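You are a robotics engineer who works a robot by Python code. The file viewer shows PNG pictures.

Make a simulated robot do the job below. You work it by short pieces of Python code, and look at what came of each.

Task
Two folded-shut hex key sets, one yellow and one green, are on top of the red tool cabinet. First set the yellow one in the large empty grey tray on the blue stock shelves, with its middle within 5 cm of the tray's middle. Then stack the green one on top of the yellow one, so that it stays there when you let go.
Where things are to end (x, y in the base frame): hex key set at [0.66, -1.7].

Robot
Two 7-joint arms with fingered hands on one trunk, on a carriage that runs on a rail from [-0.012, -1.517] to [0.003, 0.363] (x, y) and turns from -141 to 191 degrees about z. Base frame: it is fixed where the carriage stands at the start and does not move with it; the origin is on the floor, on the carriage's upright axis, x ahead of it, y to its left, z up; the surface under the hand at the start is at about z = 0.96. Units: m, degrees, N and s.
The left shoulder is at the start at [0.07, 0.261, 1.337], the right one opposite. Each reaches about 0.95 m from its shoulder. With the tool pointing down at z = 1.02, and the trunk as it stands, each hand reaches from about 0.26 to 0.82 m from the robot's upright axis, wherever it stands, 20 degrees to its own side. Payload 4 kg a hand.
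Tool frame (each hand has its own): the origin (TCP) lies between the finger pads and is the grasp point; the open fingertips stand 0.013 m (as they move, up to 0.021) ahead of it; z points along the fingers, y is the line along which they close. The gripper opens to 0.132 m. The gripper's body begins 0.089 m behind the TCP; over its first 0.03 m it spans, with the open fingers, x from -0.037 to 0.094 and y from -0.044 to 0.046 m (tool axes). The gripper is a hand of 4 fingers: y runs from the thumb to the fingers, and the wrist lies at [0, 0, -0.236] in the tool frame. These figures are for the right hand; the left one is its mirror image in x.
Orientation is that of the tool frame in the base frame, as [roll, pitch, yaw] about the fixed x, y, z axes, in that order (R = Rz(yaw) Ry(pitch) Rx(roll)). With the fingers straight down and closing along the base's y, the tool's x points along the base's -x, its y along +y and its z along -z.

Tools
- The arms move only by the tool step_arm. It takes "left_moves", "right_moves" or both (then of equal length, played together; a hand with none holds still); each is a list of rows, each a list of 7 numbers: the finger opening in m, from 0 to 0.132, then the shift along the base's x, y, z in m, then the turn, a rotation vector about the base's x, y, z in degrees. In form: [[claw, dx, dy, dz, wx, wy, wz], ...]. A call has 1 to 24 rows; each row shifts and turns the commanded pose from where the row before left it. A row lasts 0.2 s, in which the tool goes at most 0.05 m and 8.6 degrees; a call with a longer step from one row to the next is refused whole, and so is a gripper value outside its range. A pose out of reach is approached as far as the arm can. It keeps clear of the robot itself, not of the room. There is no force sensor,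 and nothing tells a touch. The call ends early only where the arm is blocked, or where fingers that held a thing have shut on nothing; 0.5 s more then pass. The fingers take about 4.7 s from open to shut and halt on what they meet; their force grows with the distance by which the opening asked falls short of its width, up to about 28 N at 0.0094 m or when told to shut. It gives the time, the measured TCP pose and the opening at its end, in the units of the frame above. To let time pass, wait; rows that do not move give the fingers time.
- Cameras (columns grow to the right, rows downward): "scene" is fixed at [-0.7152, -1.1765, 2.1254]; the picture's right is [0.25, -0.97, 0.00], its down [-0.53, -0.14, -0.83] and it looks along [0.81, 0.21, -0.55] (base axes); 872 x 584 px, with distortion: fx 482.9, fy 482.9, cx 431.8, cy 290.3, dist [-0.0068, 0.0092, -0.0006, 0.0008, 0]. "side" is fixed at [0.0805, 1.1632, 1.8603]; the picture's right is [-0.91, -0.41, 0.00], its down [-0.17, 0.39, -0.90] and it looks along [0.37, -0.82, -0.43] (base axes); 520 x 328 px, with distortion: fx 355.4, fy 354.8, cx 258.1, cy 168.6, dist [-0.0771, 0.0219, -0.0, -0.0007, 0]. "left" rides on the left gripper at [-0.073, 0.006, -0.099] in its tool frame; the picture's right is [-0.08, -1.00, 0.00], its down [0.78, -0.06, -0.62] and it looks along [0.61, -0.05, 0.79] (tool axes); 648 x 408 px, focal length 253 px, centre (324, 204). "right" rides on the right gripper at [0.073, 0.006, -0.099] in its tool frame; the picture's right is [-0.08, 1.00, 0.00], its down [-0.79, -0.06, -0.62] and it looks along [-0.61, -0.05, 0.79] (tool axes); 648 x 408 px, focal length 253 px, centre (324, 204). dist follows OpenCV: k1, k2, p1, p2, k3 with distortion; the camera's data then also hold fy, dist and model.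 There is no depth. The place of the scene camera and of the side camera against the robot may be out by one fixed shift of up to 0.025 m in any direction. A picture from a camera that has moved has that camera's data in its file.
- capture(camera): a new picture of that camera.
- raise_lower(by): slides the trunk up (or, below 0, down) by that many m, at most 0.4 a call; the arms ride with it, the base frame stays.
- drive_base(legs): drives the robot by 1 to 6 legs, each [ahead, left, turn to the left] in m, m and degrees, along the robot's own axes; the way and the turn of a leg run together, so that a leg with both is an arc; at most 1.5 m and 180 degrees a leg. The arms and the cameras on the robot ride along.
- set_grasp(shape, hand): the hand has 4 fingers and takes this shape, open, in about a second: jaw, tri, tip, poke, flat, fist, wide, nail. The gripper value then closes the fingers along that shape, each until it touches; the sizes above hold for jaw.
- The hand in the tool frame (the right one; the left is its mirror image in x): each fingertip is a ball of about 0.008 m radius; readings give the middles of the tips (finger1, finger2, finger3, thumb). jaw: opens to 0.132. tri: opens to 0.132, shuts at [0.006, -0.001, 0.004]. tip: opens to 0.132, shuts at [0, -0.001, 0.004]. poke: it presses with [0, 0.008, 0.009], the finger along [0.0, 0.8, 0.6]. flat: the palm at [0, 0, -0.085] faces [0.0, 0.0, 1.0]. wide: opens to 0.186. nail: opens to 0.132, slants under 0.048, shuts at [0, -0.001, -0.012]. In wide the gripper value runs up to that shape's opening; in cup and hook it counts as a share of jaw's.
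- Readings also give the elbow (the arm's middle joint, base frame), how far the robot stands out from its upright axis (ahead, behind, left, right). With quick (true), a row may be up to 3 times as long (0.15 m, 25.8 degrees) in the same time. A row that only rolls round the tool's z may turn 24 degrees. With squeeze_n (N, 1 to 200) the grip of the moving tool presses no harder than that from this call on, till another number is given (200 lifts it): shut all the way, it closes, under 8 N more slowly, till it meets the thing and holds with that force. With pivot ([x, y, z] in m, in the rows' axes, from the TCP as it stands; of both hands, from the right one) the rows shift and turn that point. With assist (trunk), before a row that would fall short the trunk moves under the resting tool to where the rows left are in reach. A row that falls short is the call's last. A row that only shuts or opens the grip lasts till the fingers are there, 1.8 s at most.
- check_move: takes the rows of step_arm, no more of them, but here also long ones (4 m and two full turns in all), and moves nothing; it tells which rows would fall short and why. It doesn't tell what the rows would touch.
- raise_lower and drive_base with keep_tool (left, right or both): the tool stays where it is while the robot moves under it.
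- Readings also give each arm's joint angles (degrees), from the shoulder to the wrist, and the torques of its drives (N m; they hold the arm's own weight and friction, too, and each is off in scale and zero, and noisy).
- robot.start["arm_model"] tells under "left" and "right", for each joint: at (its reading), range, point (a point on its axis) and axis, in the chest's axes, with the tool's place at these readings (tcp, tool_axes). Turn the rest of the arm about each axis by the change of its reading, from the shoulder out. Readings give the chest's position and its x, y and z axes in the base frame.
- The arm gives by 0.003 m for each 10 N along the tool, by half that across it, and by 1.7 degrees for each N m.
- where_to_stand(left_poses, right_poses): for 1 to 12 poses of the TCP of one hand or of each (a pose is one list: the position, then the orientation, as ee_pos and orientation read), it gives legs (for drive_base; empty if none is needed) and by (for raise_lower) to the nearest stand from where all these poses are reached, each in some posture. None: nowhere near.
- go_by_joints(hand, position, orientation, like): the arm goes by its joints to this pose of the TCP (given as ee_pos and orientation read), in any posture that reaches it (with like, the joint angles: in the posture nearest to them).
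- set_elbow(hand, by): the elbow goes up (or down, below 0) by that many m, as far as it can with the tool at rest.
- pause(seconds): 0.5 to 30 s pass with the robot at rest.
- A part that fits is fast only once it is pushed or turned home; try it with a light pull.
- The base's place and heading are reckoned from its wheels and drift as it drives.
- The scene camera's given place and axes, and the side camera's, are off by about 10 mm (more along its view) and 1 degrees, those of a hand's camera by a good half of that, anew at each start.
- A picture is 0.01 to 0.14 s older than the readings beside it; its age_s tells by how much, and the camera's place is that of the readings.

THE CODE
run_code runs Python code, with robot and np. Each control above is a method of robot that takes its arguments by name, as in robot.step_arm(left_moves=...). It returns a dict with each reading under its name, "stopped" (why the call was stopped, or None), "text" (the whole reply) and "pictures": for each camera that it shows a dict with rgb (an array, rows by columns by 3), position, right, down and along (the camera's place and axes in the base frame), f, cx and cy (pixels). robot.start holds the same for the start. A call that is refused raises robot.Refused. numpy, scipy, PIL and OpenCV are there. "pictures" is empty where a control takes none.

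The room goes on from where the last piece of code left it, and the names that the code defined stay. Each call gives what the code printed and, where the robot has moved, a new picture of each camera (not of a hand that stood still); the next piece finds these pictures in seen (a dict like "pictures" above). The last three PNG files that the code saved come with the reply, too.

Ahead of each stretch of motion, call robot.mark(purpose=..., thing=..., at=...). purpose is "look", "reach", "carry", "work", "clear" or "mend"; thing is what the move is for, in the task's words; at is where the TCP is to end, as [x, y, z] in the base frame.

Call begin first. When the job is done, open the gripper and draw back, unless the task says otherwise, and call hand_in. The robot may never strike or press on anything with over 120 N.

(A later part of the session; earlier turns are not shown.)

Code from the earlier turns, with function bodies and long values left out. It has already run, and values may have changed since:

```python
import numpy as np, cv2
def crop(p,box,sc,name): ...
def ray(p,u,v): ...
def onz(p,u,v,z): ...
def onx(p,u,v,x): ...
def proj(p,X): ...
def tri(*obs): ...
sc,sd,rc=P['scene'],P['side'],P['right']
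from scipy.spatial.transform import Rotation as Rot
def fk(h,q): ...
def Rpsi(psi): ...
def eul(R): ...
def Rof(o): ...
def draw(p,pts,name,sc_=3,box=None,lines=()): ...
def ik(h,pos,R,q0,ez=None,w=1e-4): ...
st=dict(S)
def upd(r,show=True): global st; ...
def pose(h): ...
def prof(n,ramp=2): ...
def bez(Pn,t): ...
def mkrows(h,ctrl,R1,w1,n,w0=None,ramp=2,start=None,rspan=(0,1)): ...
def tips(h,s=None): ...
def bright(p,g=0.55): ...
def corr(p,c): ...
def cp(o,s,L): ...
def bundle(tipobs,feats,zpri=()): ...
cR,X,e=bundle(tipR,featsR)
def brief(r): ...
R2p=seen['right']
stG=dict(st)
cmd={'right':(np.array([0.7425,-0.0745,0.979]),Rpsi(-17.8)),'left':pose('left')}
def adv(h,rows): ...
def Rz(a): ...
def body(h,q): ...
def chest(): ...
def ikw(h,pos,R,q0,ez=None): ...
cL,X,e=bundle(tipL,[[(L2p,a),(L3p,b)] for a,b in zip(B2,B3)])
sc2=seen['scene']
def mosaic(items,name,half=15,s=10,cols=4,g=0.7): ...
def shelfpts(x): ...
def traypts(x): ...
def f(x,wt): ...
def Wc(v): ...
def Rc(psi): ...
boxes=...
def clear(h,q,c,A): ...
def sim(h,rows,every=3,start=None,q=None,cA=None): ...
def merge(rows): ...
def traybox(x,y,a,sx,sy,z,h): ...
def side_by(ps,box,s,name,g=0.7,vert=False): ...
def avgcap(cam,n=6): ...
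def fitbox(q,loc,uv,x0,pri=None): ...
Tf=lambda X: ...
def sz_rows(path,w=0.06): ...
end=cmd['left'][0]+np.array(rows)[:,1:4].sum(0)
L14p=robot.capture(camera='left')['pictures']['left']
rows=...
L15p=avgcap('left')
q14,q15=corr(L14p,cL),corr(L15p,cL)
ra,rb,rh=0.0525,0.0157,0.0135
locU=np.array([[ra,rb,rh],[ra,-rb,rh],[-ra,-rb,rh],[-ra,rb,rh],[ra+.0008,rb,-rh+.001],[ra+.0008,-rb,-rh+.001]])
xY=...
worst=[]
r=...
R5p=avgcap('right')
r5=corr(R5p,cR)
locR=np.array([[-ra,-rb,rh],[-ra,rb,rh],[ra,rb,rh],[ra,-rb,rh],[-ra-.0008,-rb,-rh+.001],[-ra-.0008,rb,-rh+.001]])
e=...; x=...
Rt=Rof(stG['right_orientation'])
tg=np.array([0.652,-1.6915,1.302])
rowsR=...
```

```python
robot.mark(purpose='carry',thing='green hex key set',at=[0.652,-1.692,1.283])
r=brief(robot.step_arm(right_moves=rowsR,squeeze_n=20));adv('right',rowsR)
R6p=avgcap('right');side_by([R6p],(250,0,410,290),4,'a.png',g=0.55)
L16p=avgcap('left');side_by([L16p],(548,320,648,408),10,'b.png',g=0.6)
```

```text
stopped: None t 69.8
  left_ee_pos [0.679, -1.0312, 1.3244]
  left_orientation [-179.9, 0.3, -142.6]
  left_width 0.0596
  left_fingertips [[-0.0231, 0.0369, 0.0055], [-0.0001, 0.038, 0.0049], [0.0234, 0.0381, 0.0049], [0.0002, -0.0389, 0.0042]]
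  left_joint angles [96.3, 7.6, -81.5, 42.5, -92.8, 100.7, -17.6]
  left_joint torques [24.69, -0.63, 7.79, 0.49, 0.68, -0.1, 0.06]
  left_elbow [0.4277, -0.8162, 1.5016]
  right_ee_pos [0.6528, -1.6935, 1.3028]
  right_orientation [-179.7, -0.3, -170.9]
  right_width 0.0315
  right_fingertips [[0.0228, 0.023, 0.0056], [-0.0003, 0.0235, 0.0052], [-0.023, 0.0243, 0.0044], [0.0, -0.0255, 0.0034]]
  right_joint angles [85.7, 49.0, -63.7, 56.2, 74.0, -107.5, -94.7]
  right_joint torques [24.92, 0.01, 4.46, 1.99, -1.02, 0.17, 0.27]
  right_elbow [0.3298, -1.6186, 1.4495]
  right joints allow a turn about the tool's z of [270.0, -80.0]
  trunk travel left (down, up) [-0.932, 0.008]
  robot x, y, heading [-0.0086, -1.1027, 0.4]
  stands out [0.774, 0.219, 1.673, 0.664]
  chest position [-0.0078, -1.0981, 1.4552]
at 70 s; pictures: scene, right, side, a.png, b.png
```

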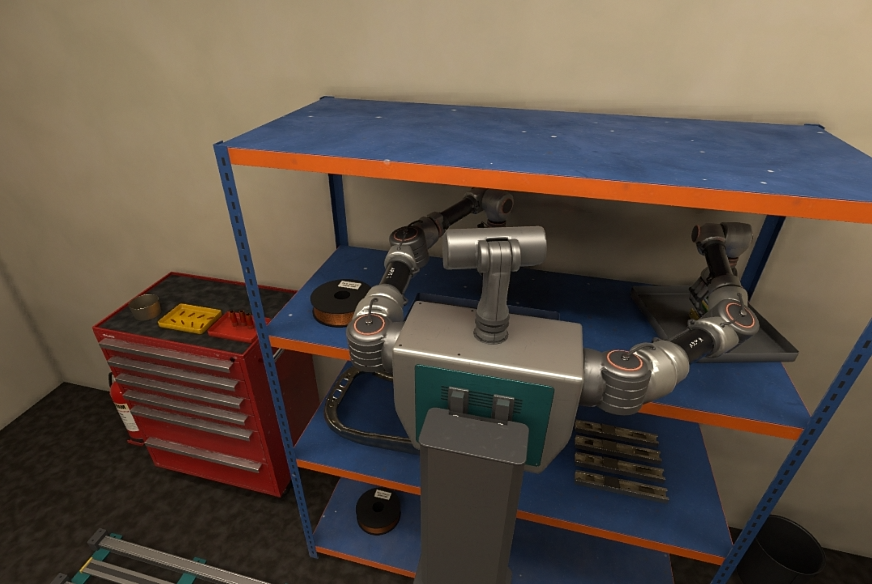

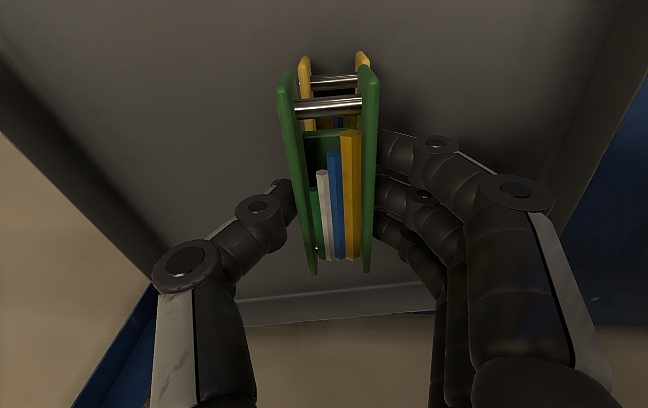

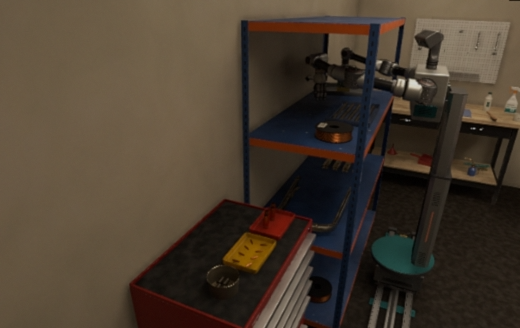

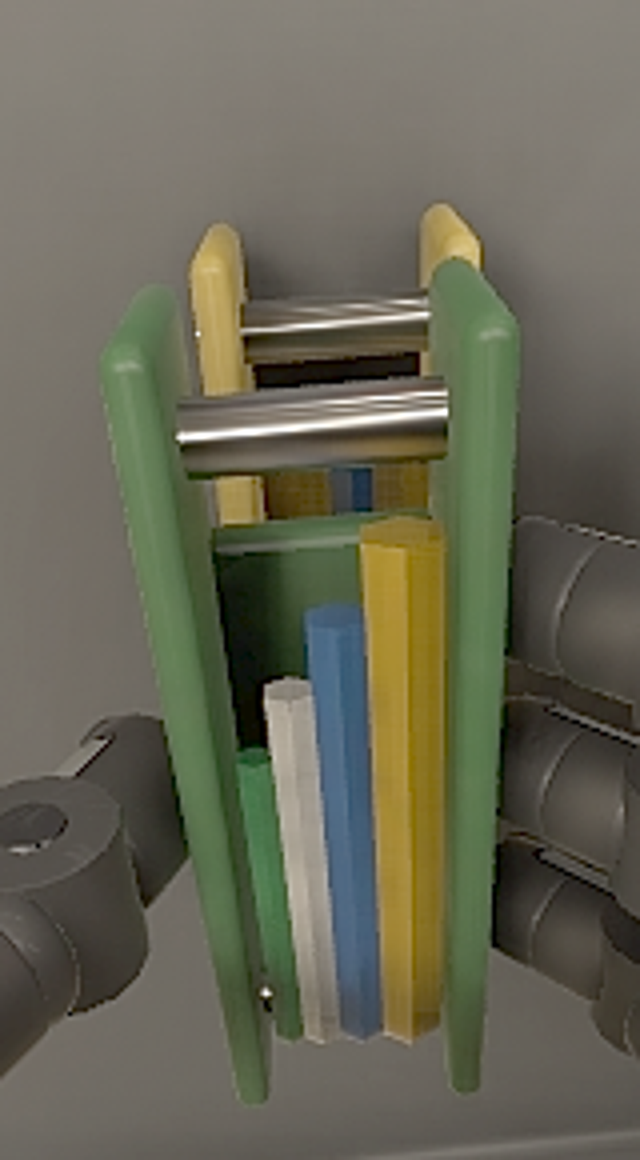

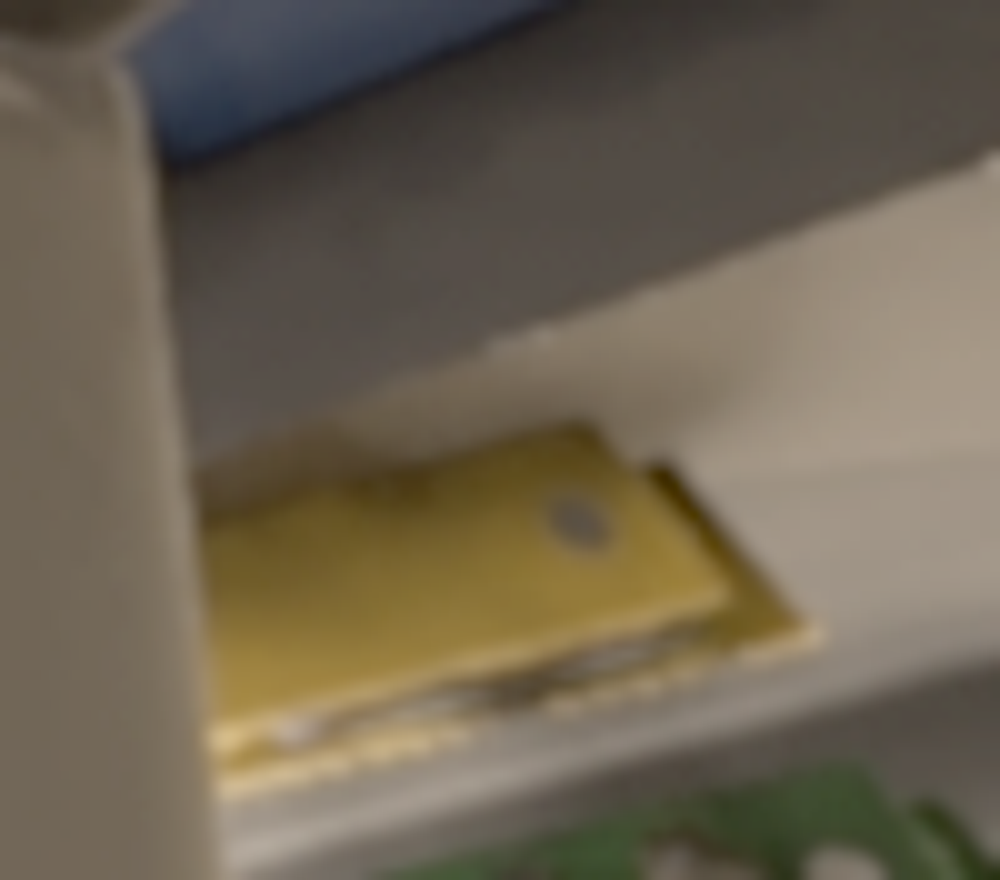

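```python
r6=corr(R6p,cR)
xg,e=fitbox(r6,locR,cp((250,0),4,[(124,362),(497,333),(464,1091),(252,1103),(157,284),(456,257)]),[0.65,-1.69,1.296,0,0,9]);print('green',xg,e)
xy,e=fitbox(r6,locR[[0,1,4,5]],cp((250,0),4,[(208,265),(463,246),(222,223),(439,203)]),[0.65,-1.69,1.246,0,0,9],[(3,0,.5),(4,0,.5),(5,9,1.0)]);print('yellow',xy,e)
zt=xy[2]+0.0135
A_,B_=onz(r6,250+208/4,265/4,zt),onz(r6,250+233/4,520/4,zt);print(A_,B_,np.degrees(np.arctan2(*(B_-A_)[[1,0]])))
for nm,(u1,v1),(u2,v2) in [('R',(2,134),(148,277)),('L',(646,80),(564,232)),('B',(250,327),(432,310.5))]:
    A_,B_=onz(r6,u1,v1,1.264),onz(r6,u2,v2,1.264);print(nm,Tf(A_),Tf(B_),np.degrees(np.arctan2(*(B_-A_)[[1,0]])))
gb=xg[:3]+Rot.from_euler('xyz',xg[3:],degrees=True).apply([0,0,-0.0142]);yt=xy[:3]+[0,0,0.0142]
print('shift',yt-gb,Rz(-9)@(yt-gb))
```

```text
green [ 0.6514 -1.6928  1.2959 -1.0242  0.9567  8.9547] 0.25305334323942097
yellow [ 0.6525 -1.6897  1.2468 -0.0793  0.1649  8.896 ] 0.32791213065366687
[ 0.6031 -1.7133  1.2603] [ 0.6357 -1.7088  1.2603] 7.7965615626114975
R [-0.0481 -0.1745  1.264 ] [ 0.0903 -0.1737  1.264 ] 15.709895764644514
L [-0.0128  0.1699  1.264 ] [0.0925 0.1702 1.264 ] 15.5356746586067
B [ 0.194  -0.1154  1.264 ] [0.1901 0.0824 1.264 ] 106.52726353733424
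shift [ 0.0012  0.0033 -0.0207] [ 0.0017  0.0031 -0.0207]
at 70 s; pictures: none, as the robot has not moved
```

```python
d=Rz(9)@[0.0015,0.0028,0]
p0,Rq=cmd['right'];tg=p0+d+[0,0,-0.021]
Rn=Rot.from_rotvec(Rz(9)@[0.3,-0.4,-0.2],degrees=True).as_matrix()@Rq
rows=mkrows('right',[p0+d+[0,0,-0.005],p0+d+[0,0,-0.01],tg],Rn,0,7,start=cmd['right'],ramp=3,rspan=(0,0.7))
robot.mark(purpose='carry',thing='green hex key set',at=tg.round(3).tolist())
r=brief(robot.step_arm(right_moves=rows));adv('right',rows)
R7p=avgcap('right');side_by([R7p],(250,0,410,290),4,'a.png',g=0.55)
L17p=avgcap('left');side_by([L17p],(548,320,648,408),10,'b.png',g=0.6)
```

```text
stopped: None t 71.5
  left_ee_pos [0.6785, -1.0315, 1.3247]
  left_orientation [-179.9, 0.3, -142.6]
  left_width 0.0596
  left_fingertips [[-0.0231, 0.0369, 0.0055], [-0.0001, 0.038, 0.0049], [0.0234, 0.0381, 0.0049], [0.0002, -0.0389, 0.0042]]
  left_joint angles [96.3, 7.6, -81.5, 42.5, -92.8, 100.7, -17.6]
  left_joint torques [24.62, -0.63, 8.02, 0.76, 0.68, -0.14, 0.01]
  left_elbow [0.4277, -0.8162, 1.5016]
  right_ee_pos [0.6524, -1.6906, 1.2817]
  right_orientation [179.8, 0.2, -171.6]
  right_width 0.0315
  right_fingertips [[0.0228, 0.023, 0.0056], [-0.0003, 0.0235, 0.0052], [-0.023, 0.0243, 0.0044], [0.0, -0.0255, 0.0034]]
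  right_joint angles [83.1, 49.8, -63.0, 57.9, 74.4, -105.5, -93.4]
  right_joint torques [24.74, 0.5, 4.48, 2.11, -0.85, 0.09, 0.23]
  right_elbow [0.3233, -1.6231, 1.4413]
  right joints allow a turn about the tool's z of [270.0, -80.0]
  trunk travel left (down, up) [-0.932, 0.008]
  robot x, y, heading [-0.0086, -1.1027, 0.4]
  stands out [0.774, 0.219, 1.673, 0.663]
  chest position [-0.0097, -1.0993, 1.4551]
at 71 s; pictures: scene, right, side, a.png, b.png
```

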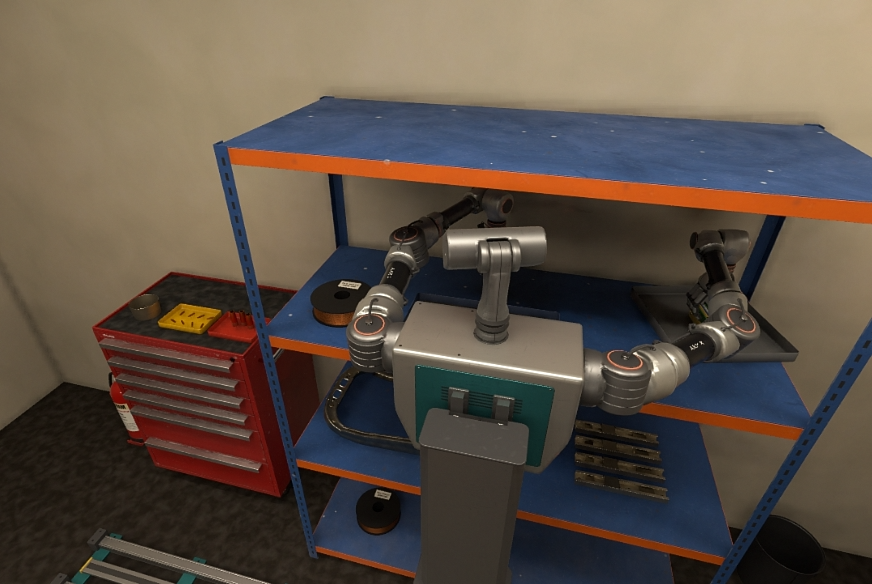

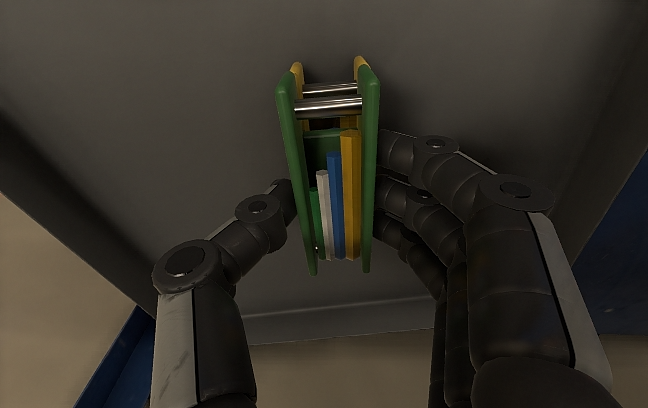

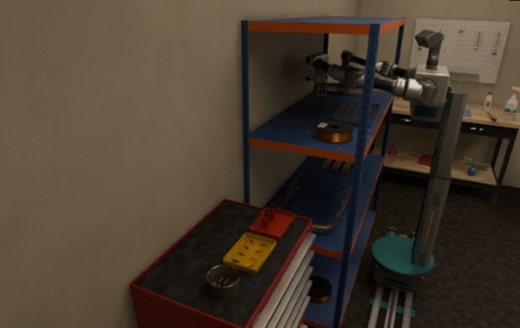

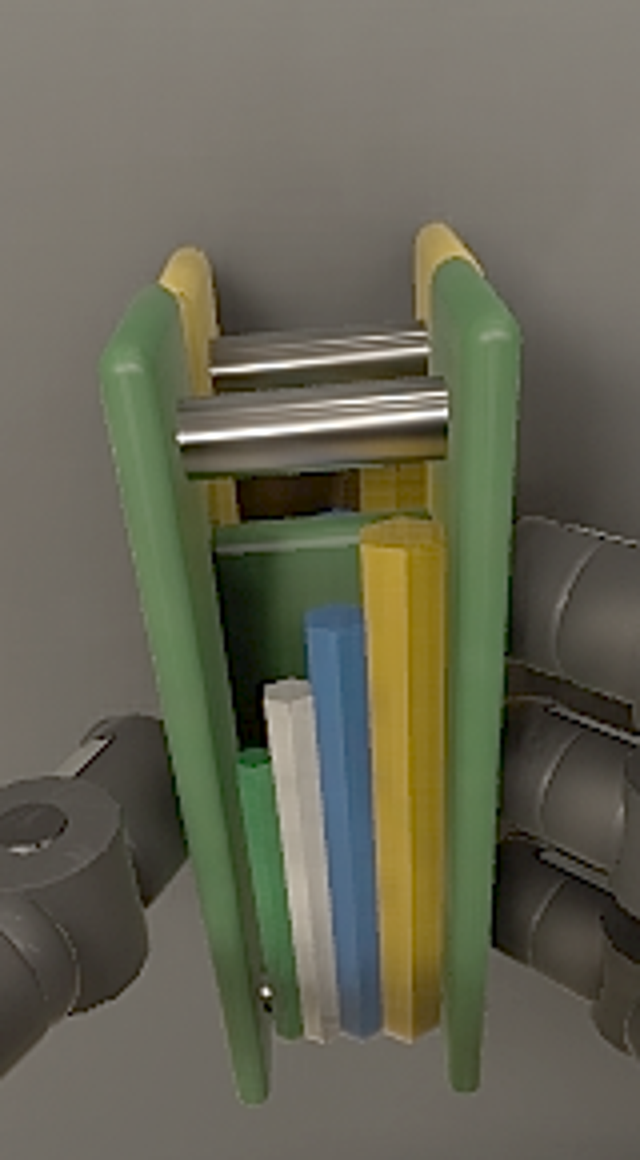

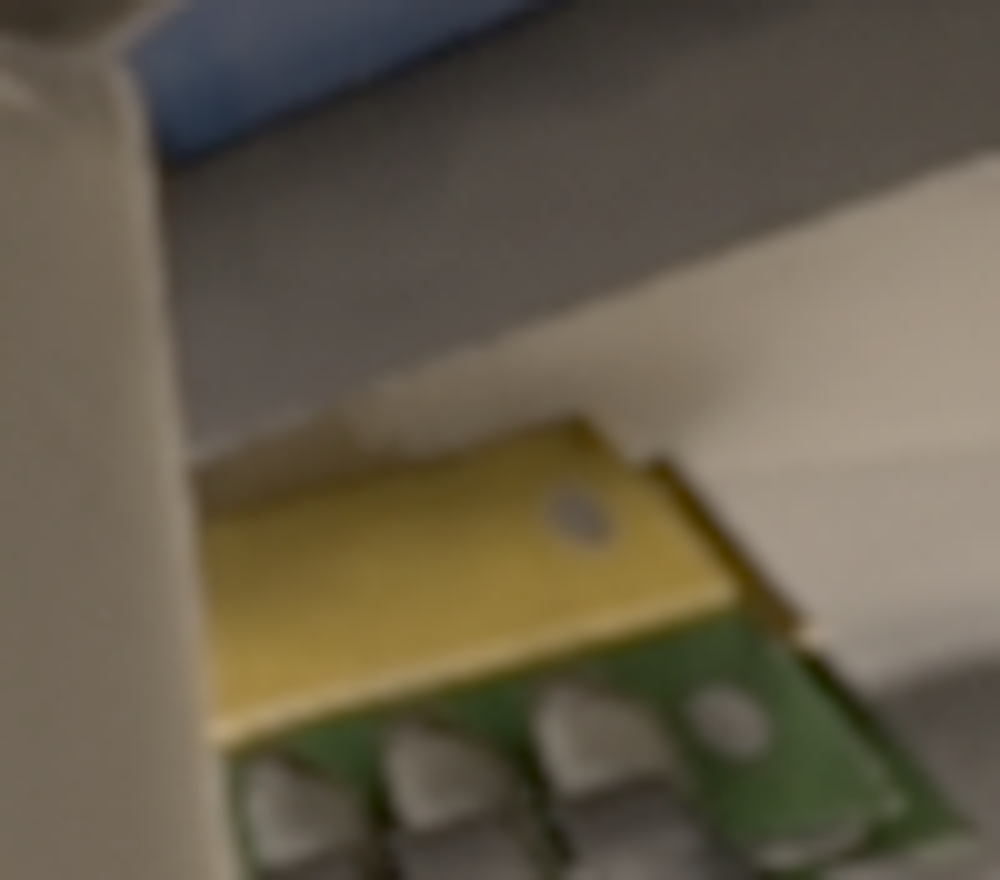

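```python
rows=[[0.0,0,0,-0.0005,0,0,0],[0.06,0,0,0,0,0,0]]
robot.mark(purpose='clear',thing='green hex key set',at=[0.43,-1.63,1.345])
r=brief(robot.step_arm(right_moves=rows));adv('right',rows)
R8p=avgcap('right');side_by([R7p,R8p],(250,30,410,290),4,'a.png',g=0.55)
L18p=avgcap('left');side_by([L18p],(548,320,648,408),10,'b.png',g=0.6)
```

```text
stopped: None t 72.9
  left_ee_pos [0.6785, -1.0311, 1.3247]
  left_orientation [-179.9, 0.3, -142.6]
  left_width 0.0596
  left_fingertips [[-0.0231, 0.0369, 0.0055], [-0.0001, 0.038, 0.0049], [0.0234, 0.0381, 0.0049], [0.0002, -0.0389, 0.0042]]
  left_joint angles [96.3, 7.6, -81.5, 42.5, -92.8, 100.7, -17.6]
  left_joint torques [24.67, -0.29, 8.18, 0.61, 0.71, -0.14, 0.09]
  left_elbow [0.4277, -0.8162, 1.5016]
  right_ee_pos [0.6541, -1.6901, 1.2803]
  right_orientation [179.8, 0.2, -171.6]
  right_width 0.0594
  right_fingertips [[0.0233, 0.038, 0.0048], [-0.0001, 0.0382, 0.0045], [-0.0227, 0.0376, 0.0047], [0.0003, -0.0394, 0.0038]]
  right_joint angles [83.0, 49.7, -63.0, 57.9, 74.4, -105.4, -93.3]
  right_joint torques [24.34, 0.53, 4.2, 1.68, -0.81, 0.07, 0.24]
  right_elbow [0.3244, -1.6273, 1.4382]
  right joints allow a turn about the tool's z of [270.0, -80.0]
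  trunk travel left (down, up) [-0.932, 0.008]
  robot x, y, heading [-0.0086, -1.1027, 0.4]
  stands out [0.774, 0.218, 1.673, 0.668]
  chest position [-0.0097, -1.0989, 1.4551]
at 73 s; pictures: scene, right, side, a.png, b.png
```

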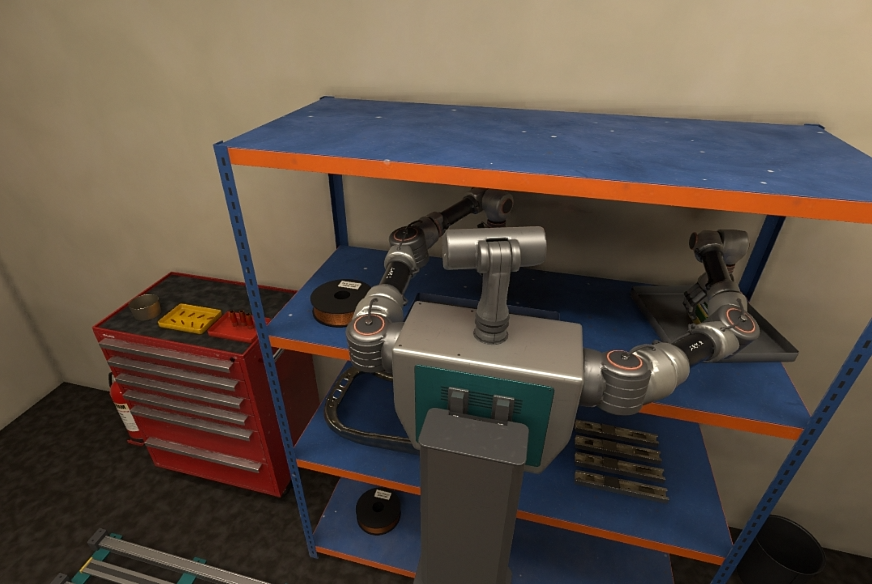

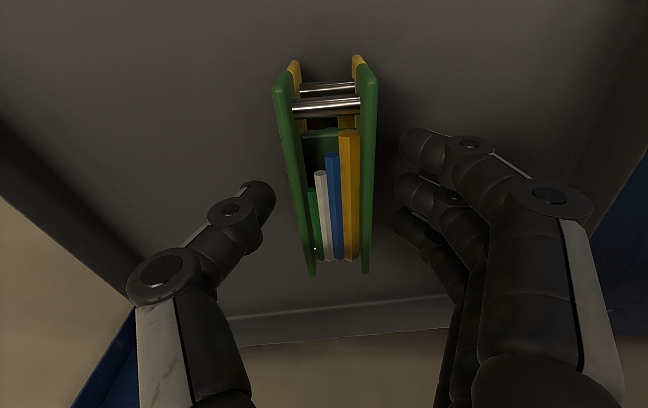

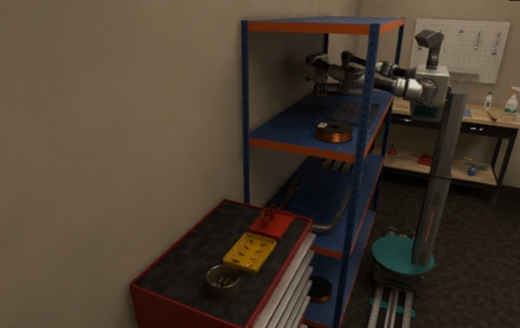

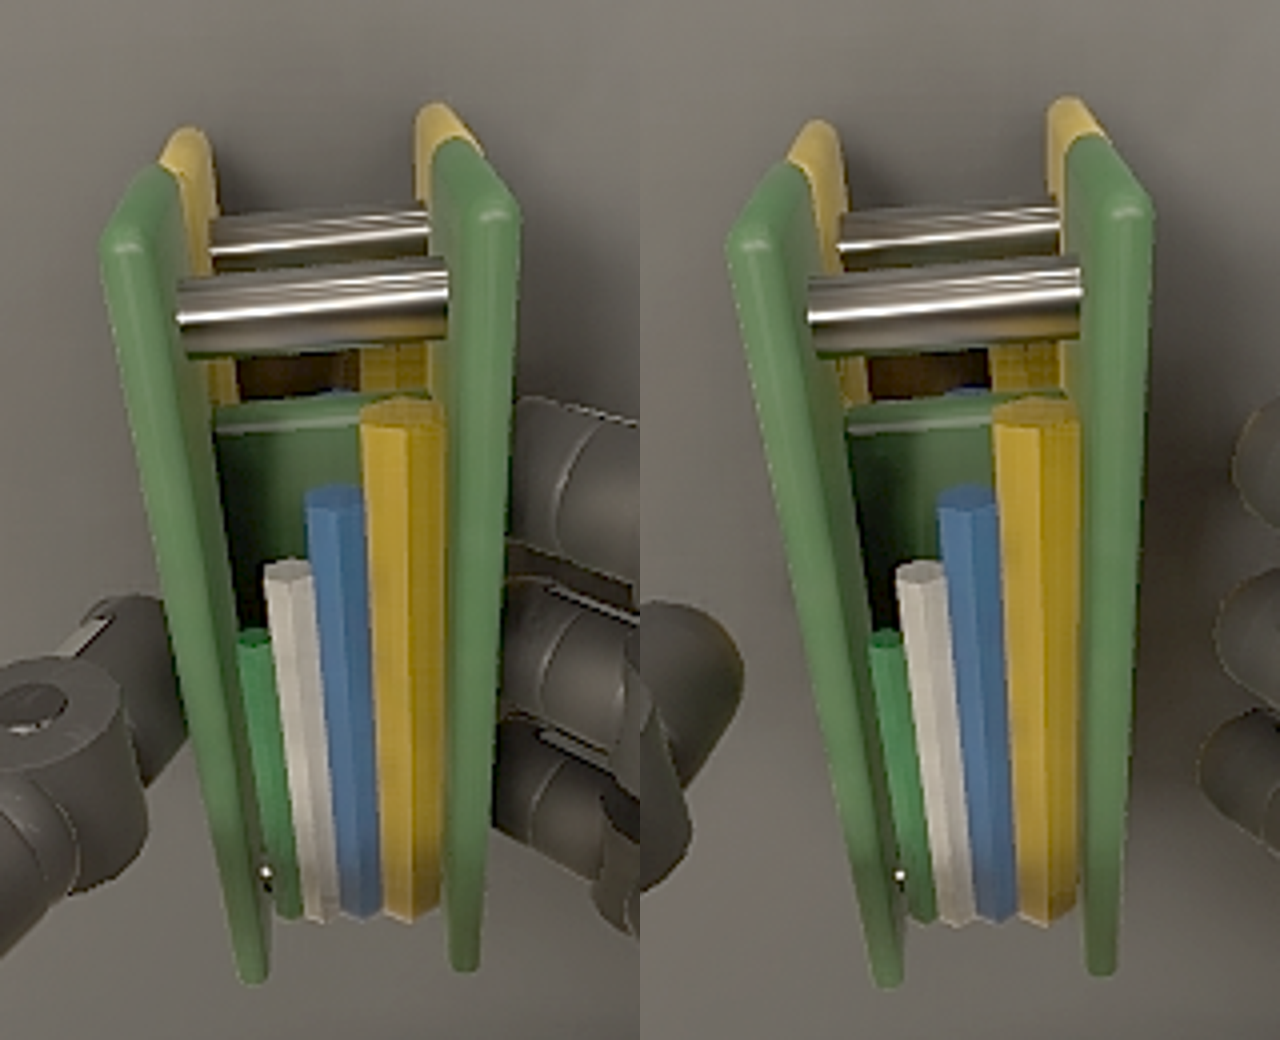

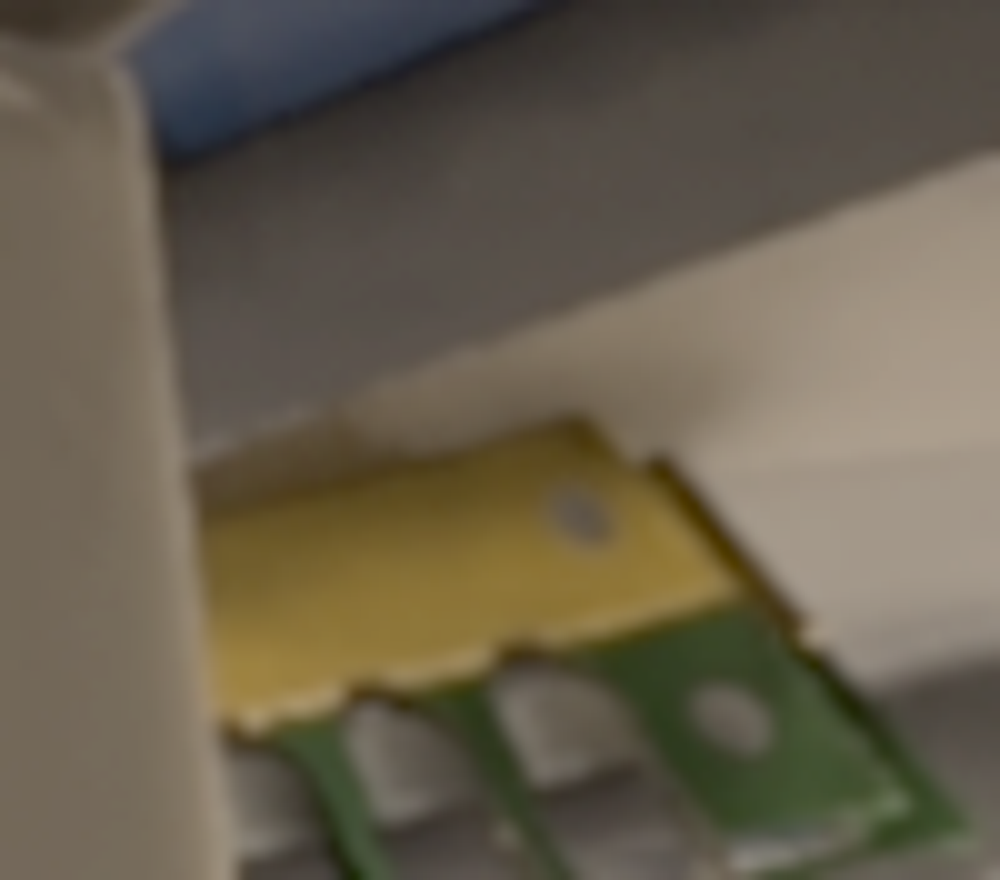

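```python
p0=cmd['right'][0];tg=np.array([0.45,-1.56,1.335])
rows=mkrows('right',[p0+[0,0,0.05],p0+[-0.01,0,0.06],tg],Rpsi(8.4),0.13,12,w0=0.06,start=cmd['right'],ramp=3)
np.set_printoptions(precision=3);sim('right',rows,1)
ck=robot.check_move(right_moves=rows);print(ck['text'])
if 'every row' in ck['text']:
    robot.mark(purpose='clear',thing='green hex key set',at=tg.tolist())
    r=brief(robot.step_arm(right_moves=rows));adv('right',rows)
scF=avgcap('scene')
side_by([sc,scF],(610,270,820,375),5,'a.png',vert=True)
side_by([avgcap('left')],(548,320,648,408),10,'b.png',g=0.6)
side_by([sc2,scF],(90,260,390,370),4,'c.png',vert=True)
```

```text
0 [ 0.653 -1.688  1.288] [  84.   50.  -63.   58.   75. -106.  -93.] 0.0 [ 0.325 -1.625  1.44 ] (0.03308393415598049, 'hand', 's2')
1 [ 0.651 -1.688  1.303] [  85.   50.  -63.   58.   75. -108.  -93.] 0.0 [ 0.325 -1.624  1.446] (0.04811177815003437, 'hand', 's2')
2 [ 0.64  -1.682  1.321] [  85.   52.  -62.   63.   76. -110.  -90.] 0.0 [ 0.316 -1.634  1.45 ] (0.06611375712420492, 'hand', 's2')
3 [ 0.615 -1.667  1.331] [  84.   56.  -60.   74.   79. -112.  -84.] 0.0 [ 0.293 -1.653  1.446] (0.07576644686160855, 'hand', 's2')
4 [ 0.59  -1.651  1.334] [  82.   60.  -59.   83.   83. -113.  -78.] 0.0 [ 0.27  -1.67   1.442] (0.07932057754516902, 'hand', 's2')
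5 [ 0.564 -1.635  1.336] [  80.   64.  -58.   92.   86. -114.  -72.] 0.0 [ 0.249 -1.683  1.441] (0.07931139962707227, 'el', 'postR')
6 [ 0.539 -1.618  1.336] [  79.   68.  -57.  100.   90. -113.  -67.] 0.0 [ 0.229 -1.694  1.441] (0.07074135244865538, 'el', 'postR')
7 [ 0.513 -1.602  1.336] [  78.   71.  -56.  107.   93. -113.  -63.] 0.0 [ 0.211 -1.702  1.442] (0.06678655176393379, 'el', 'postR')
8 [ 0.488 -1.585  1.336] [  78.   74.  -56.  114.   96. -112.  -58.] 0.0 [ 0.193 -1.709  1.445] (0.06669802863585571, 'el', 'postR')
9 [ 0.469 -1.573  1.336] [  78.   76.  -55.  118.   98. -111.  -55.] 0.0 [ 0.181 -1.714  1.447] (0.06862772140574737, 'el', 'postR')
10 [ 0.456 -1.564  1.335] [  77.   77.  -55.  121.  100. -111.  -53.] 0.0 [ 0.173 -1.716  1.449] (0.07064074053326296, 'el', 'postR')
11 [ 0.45  -1.56   1.335] [  77.   78.  -55.  123.  101. -111.  -52.] 0.0 [ 0.17  -1.718  1.45 ] (0.07182083647450303, 'el', 'postR')
every row is in reach
right fingertips at the last pose, as now bent (base frame): [[0.422, -1.527, 1.33], [0.445, -1.524, 1.33], [0.468, -1.521, 1.33], [0.456, -1.6, 1.331]]
stopped: None t 75.8
  left_ee_pos [0.6786, -1.031, 1.3247]
  left_orientation [-179.9, 0.3, -142.6]
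  left_width 0.0596
  left_fingertips [[-0.0231, 0.0369, 0.0055], [-0.0001, 0.038, 0.0049], [0.0234, 0.0381, 0.0049], [0.0002, -0.0389, 0.0042]]
  left_joint angles [95.8, 7.7, -81.0, 42.8, -93.4, 100.7, -17.5]
  left_joint torques [25.12, -0.59, 8.04, 1.2, 0.68, -0.17, 0.09]
  left_elbow [0.4327, -0.8162, 1.4996]
  right_ee_pos [0.4536, -1.5616, 1.3374]
  right_orientation [-179.7, 0.1, -171.4]
  right_width 0.1301
  right_fingertips [[0.0228, 0.0727, 0.0045], [-0.0004, 0.0728, 0.005], [-0.023, 0.0728, 0.0056], [-0.0001, -0.0739, 0.005]]
  right_joint angles [86.3, 78.5, -65.4, 122.7, 100.7, -108.0, -52.7]
  right_joint torques [14.03, -0.25, 5.8, -1.77, -0.7, 0.12, 0.21]
  right_elbow [0.1675, -1.7227, 1.4653]
  right joints allow a turn about the tool's z of [220.0, -120.0]
  trunk travel left (down, up) [-0.932, 0.008]
  robot x, y, heading [-0.0086, -1.1027, 0.4]
  stands out [0.774, 0.219, 1.673, 0.695]
  chest position [-0.0082, -1.0986, 1.4593]
at 76 s; pictures: scene, right, side, a.png, b.png, c.png
```

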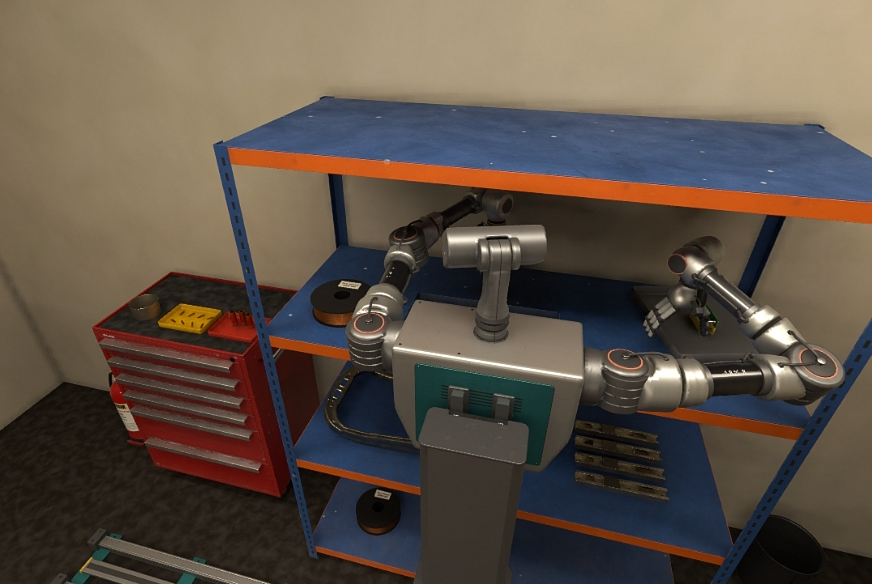

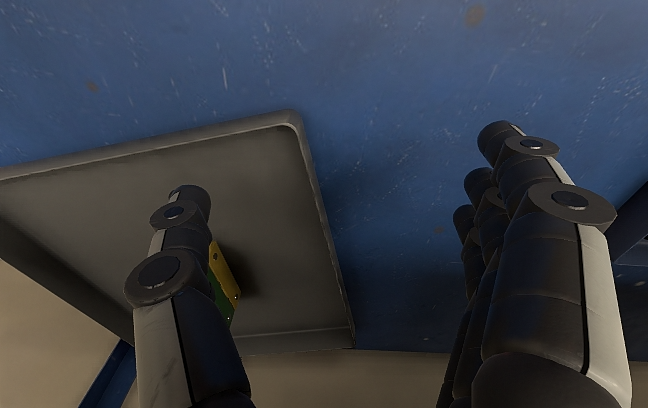

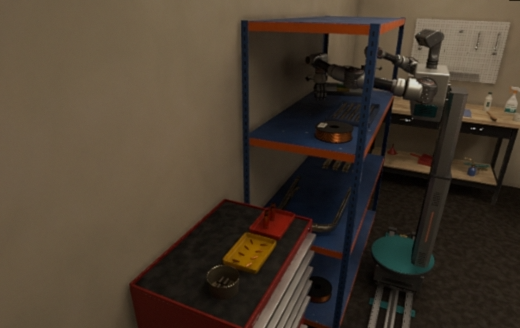

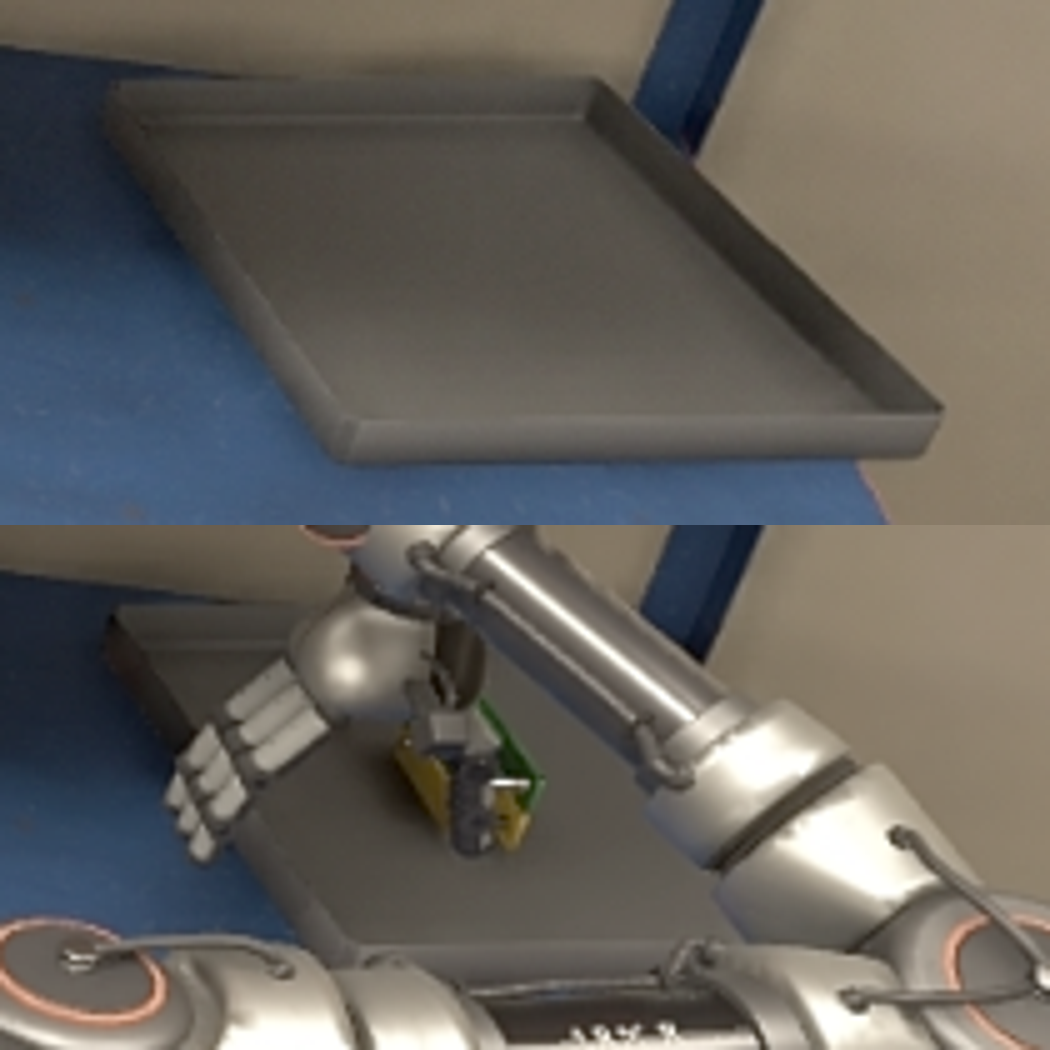

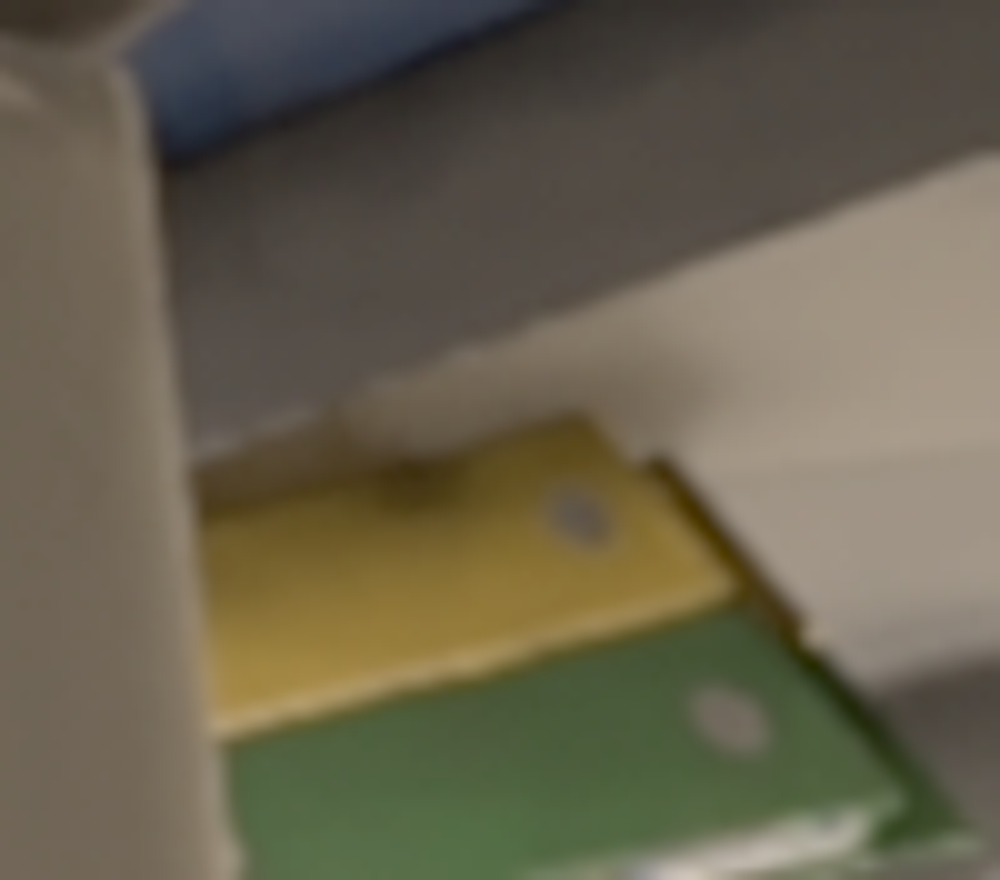

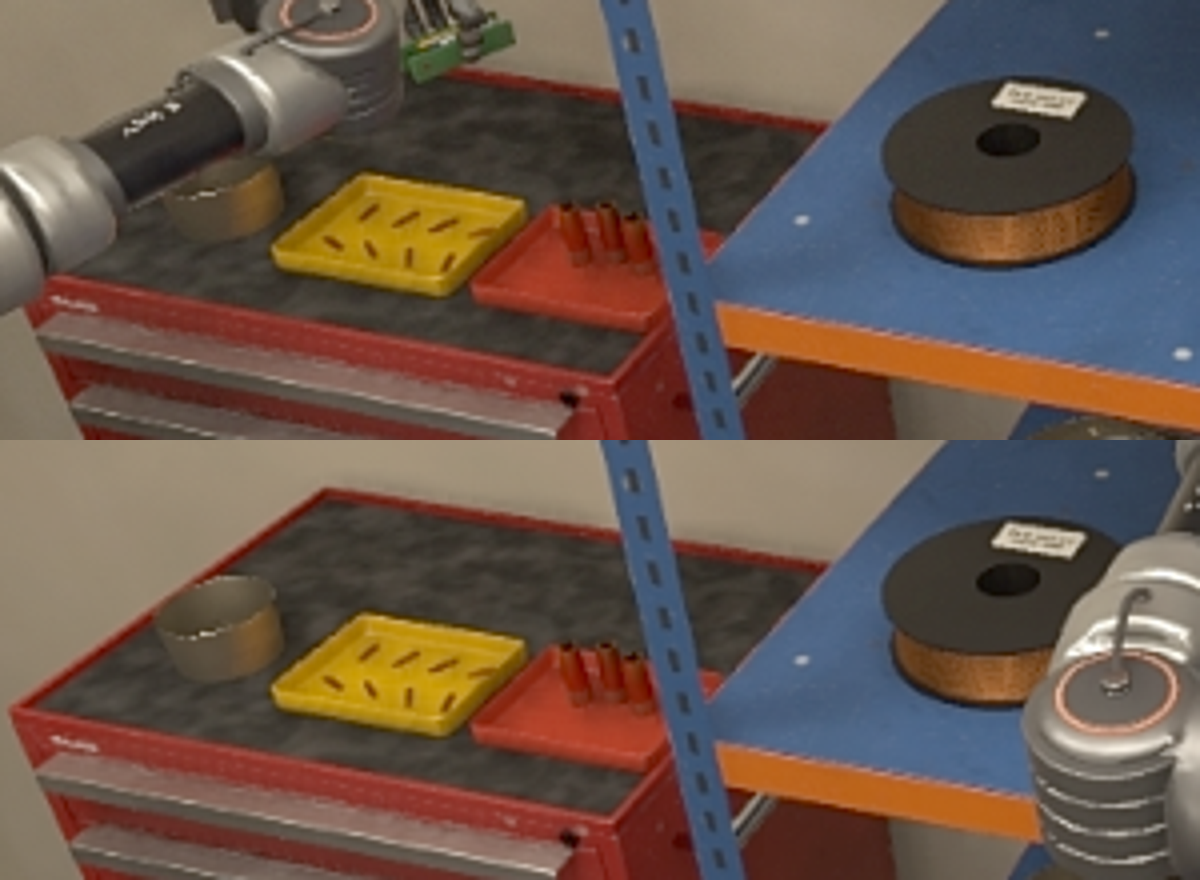

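Request:
hand_in()

```text
Handed in.
```

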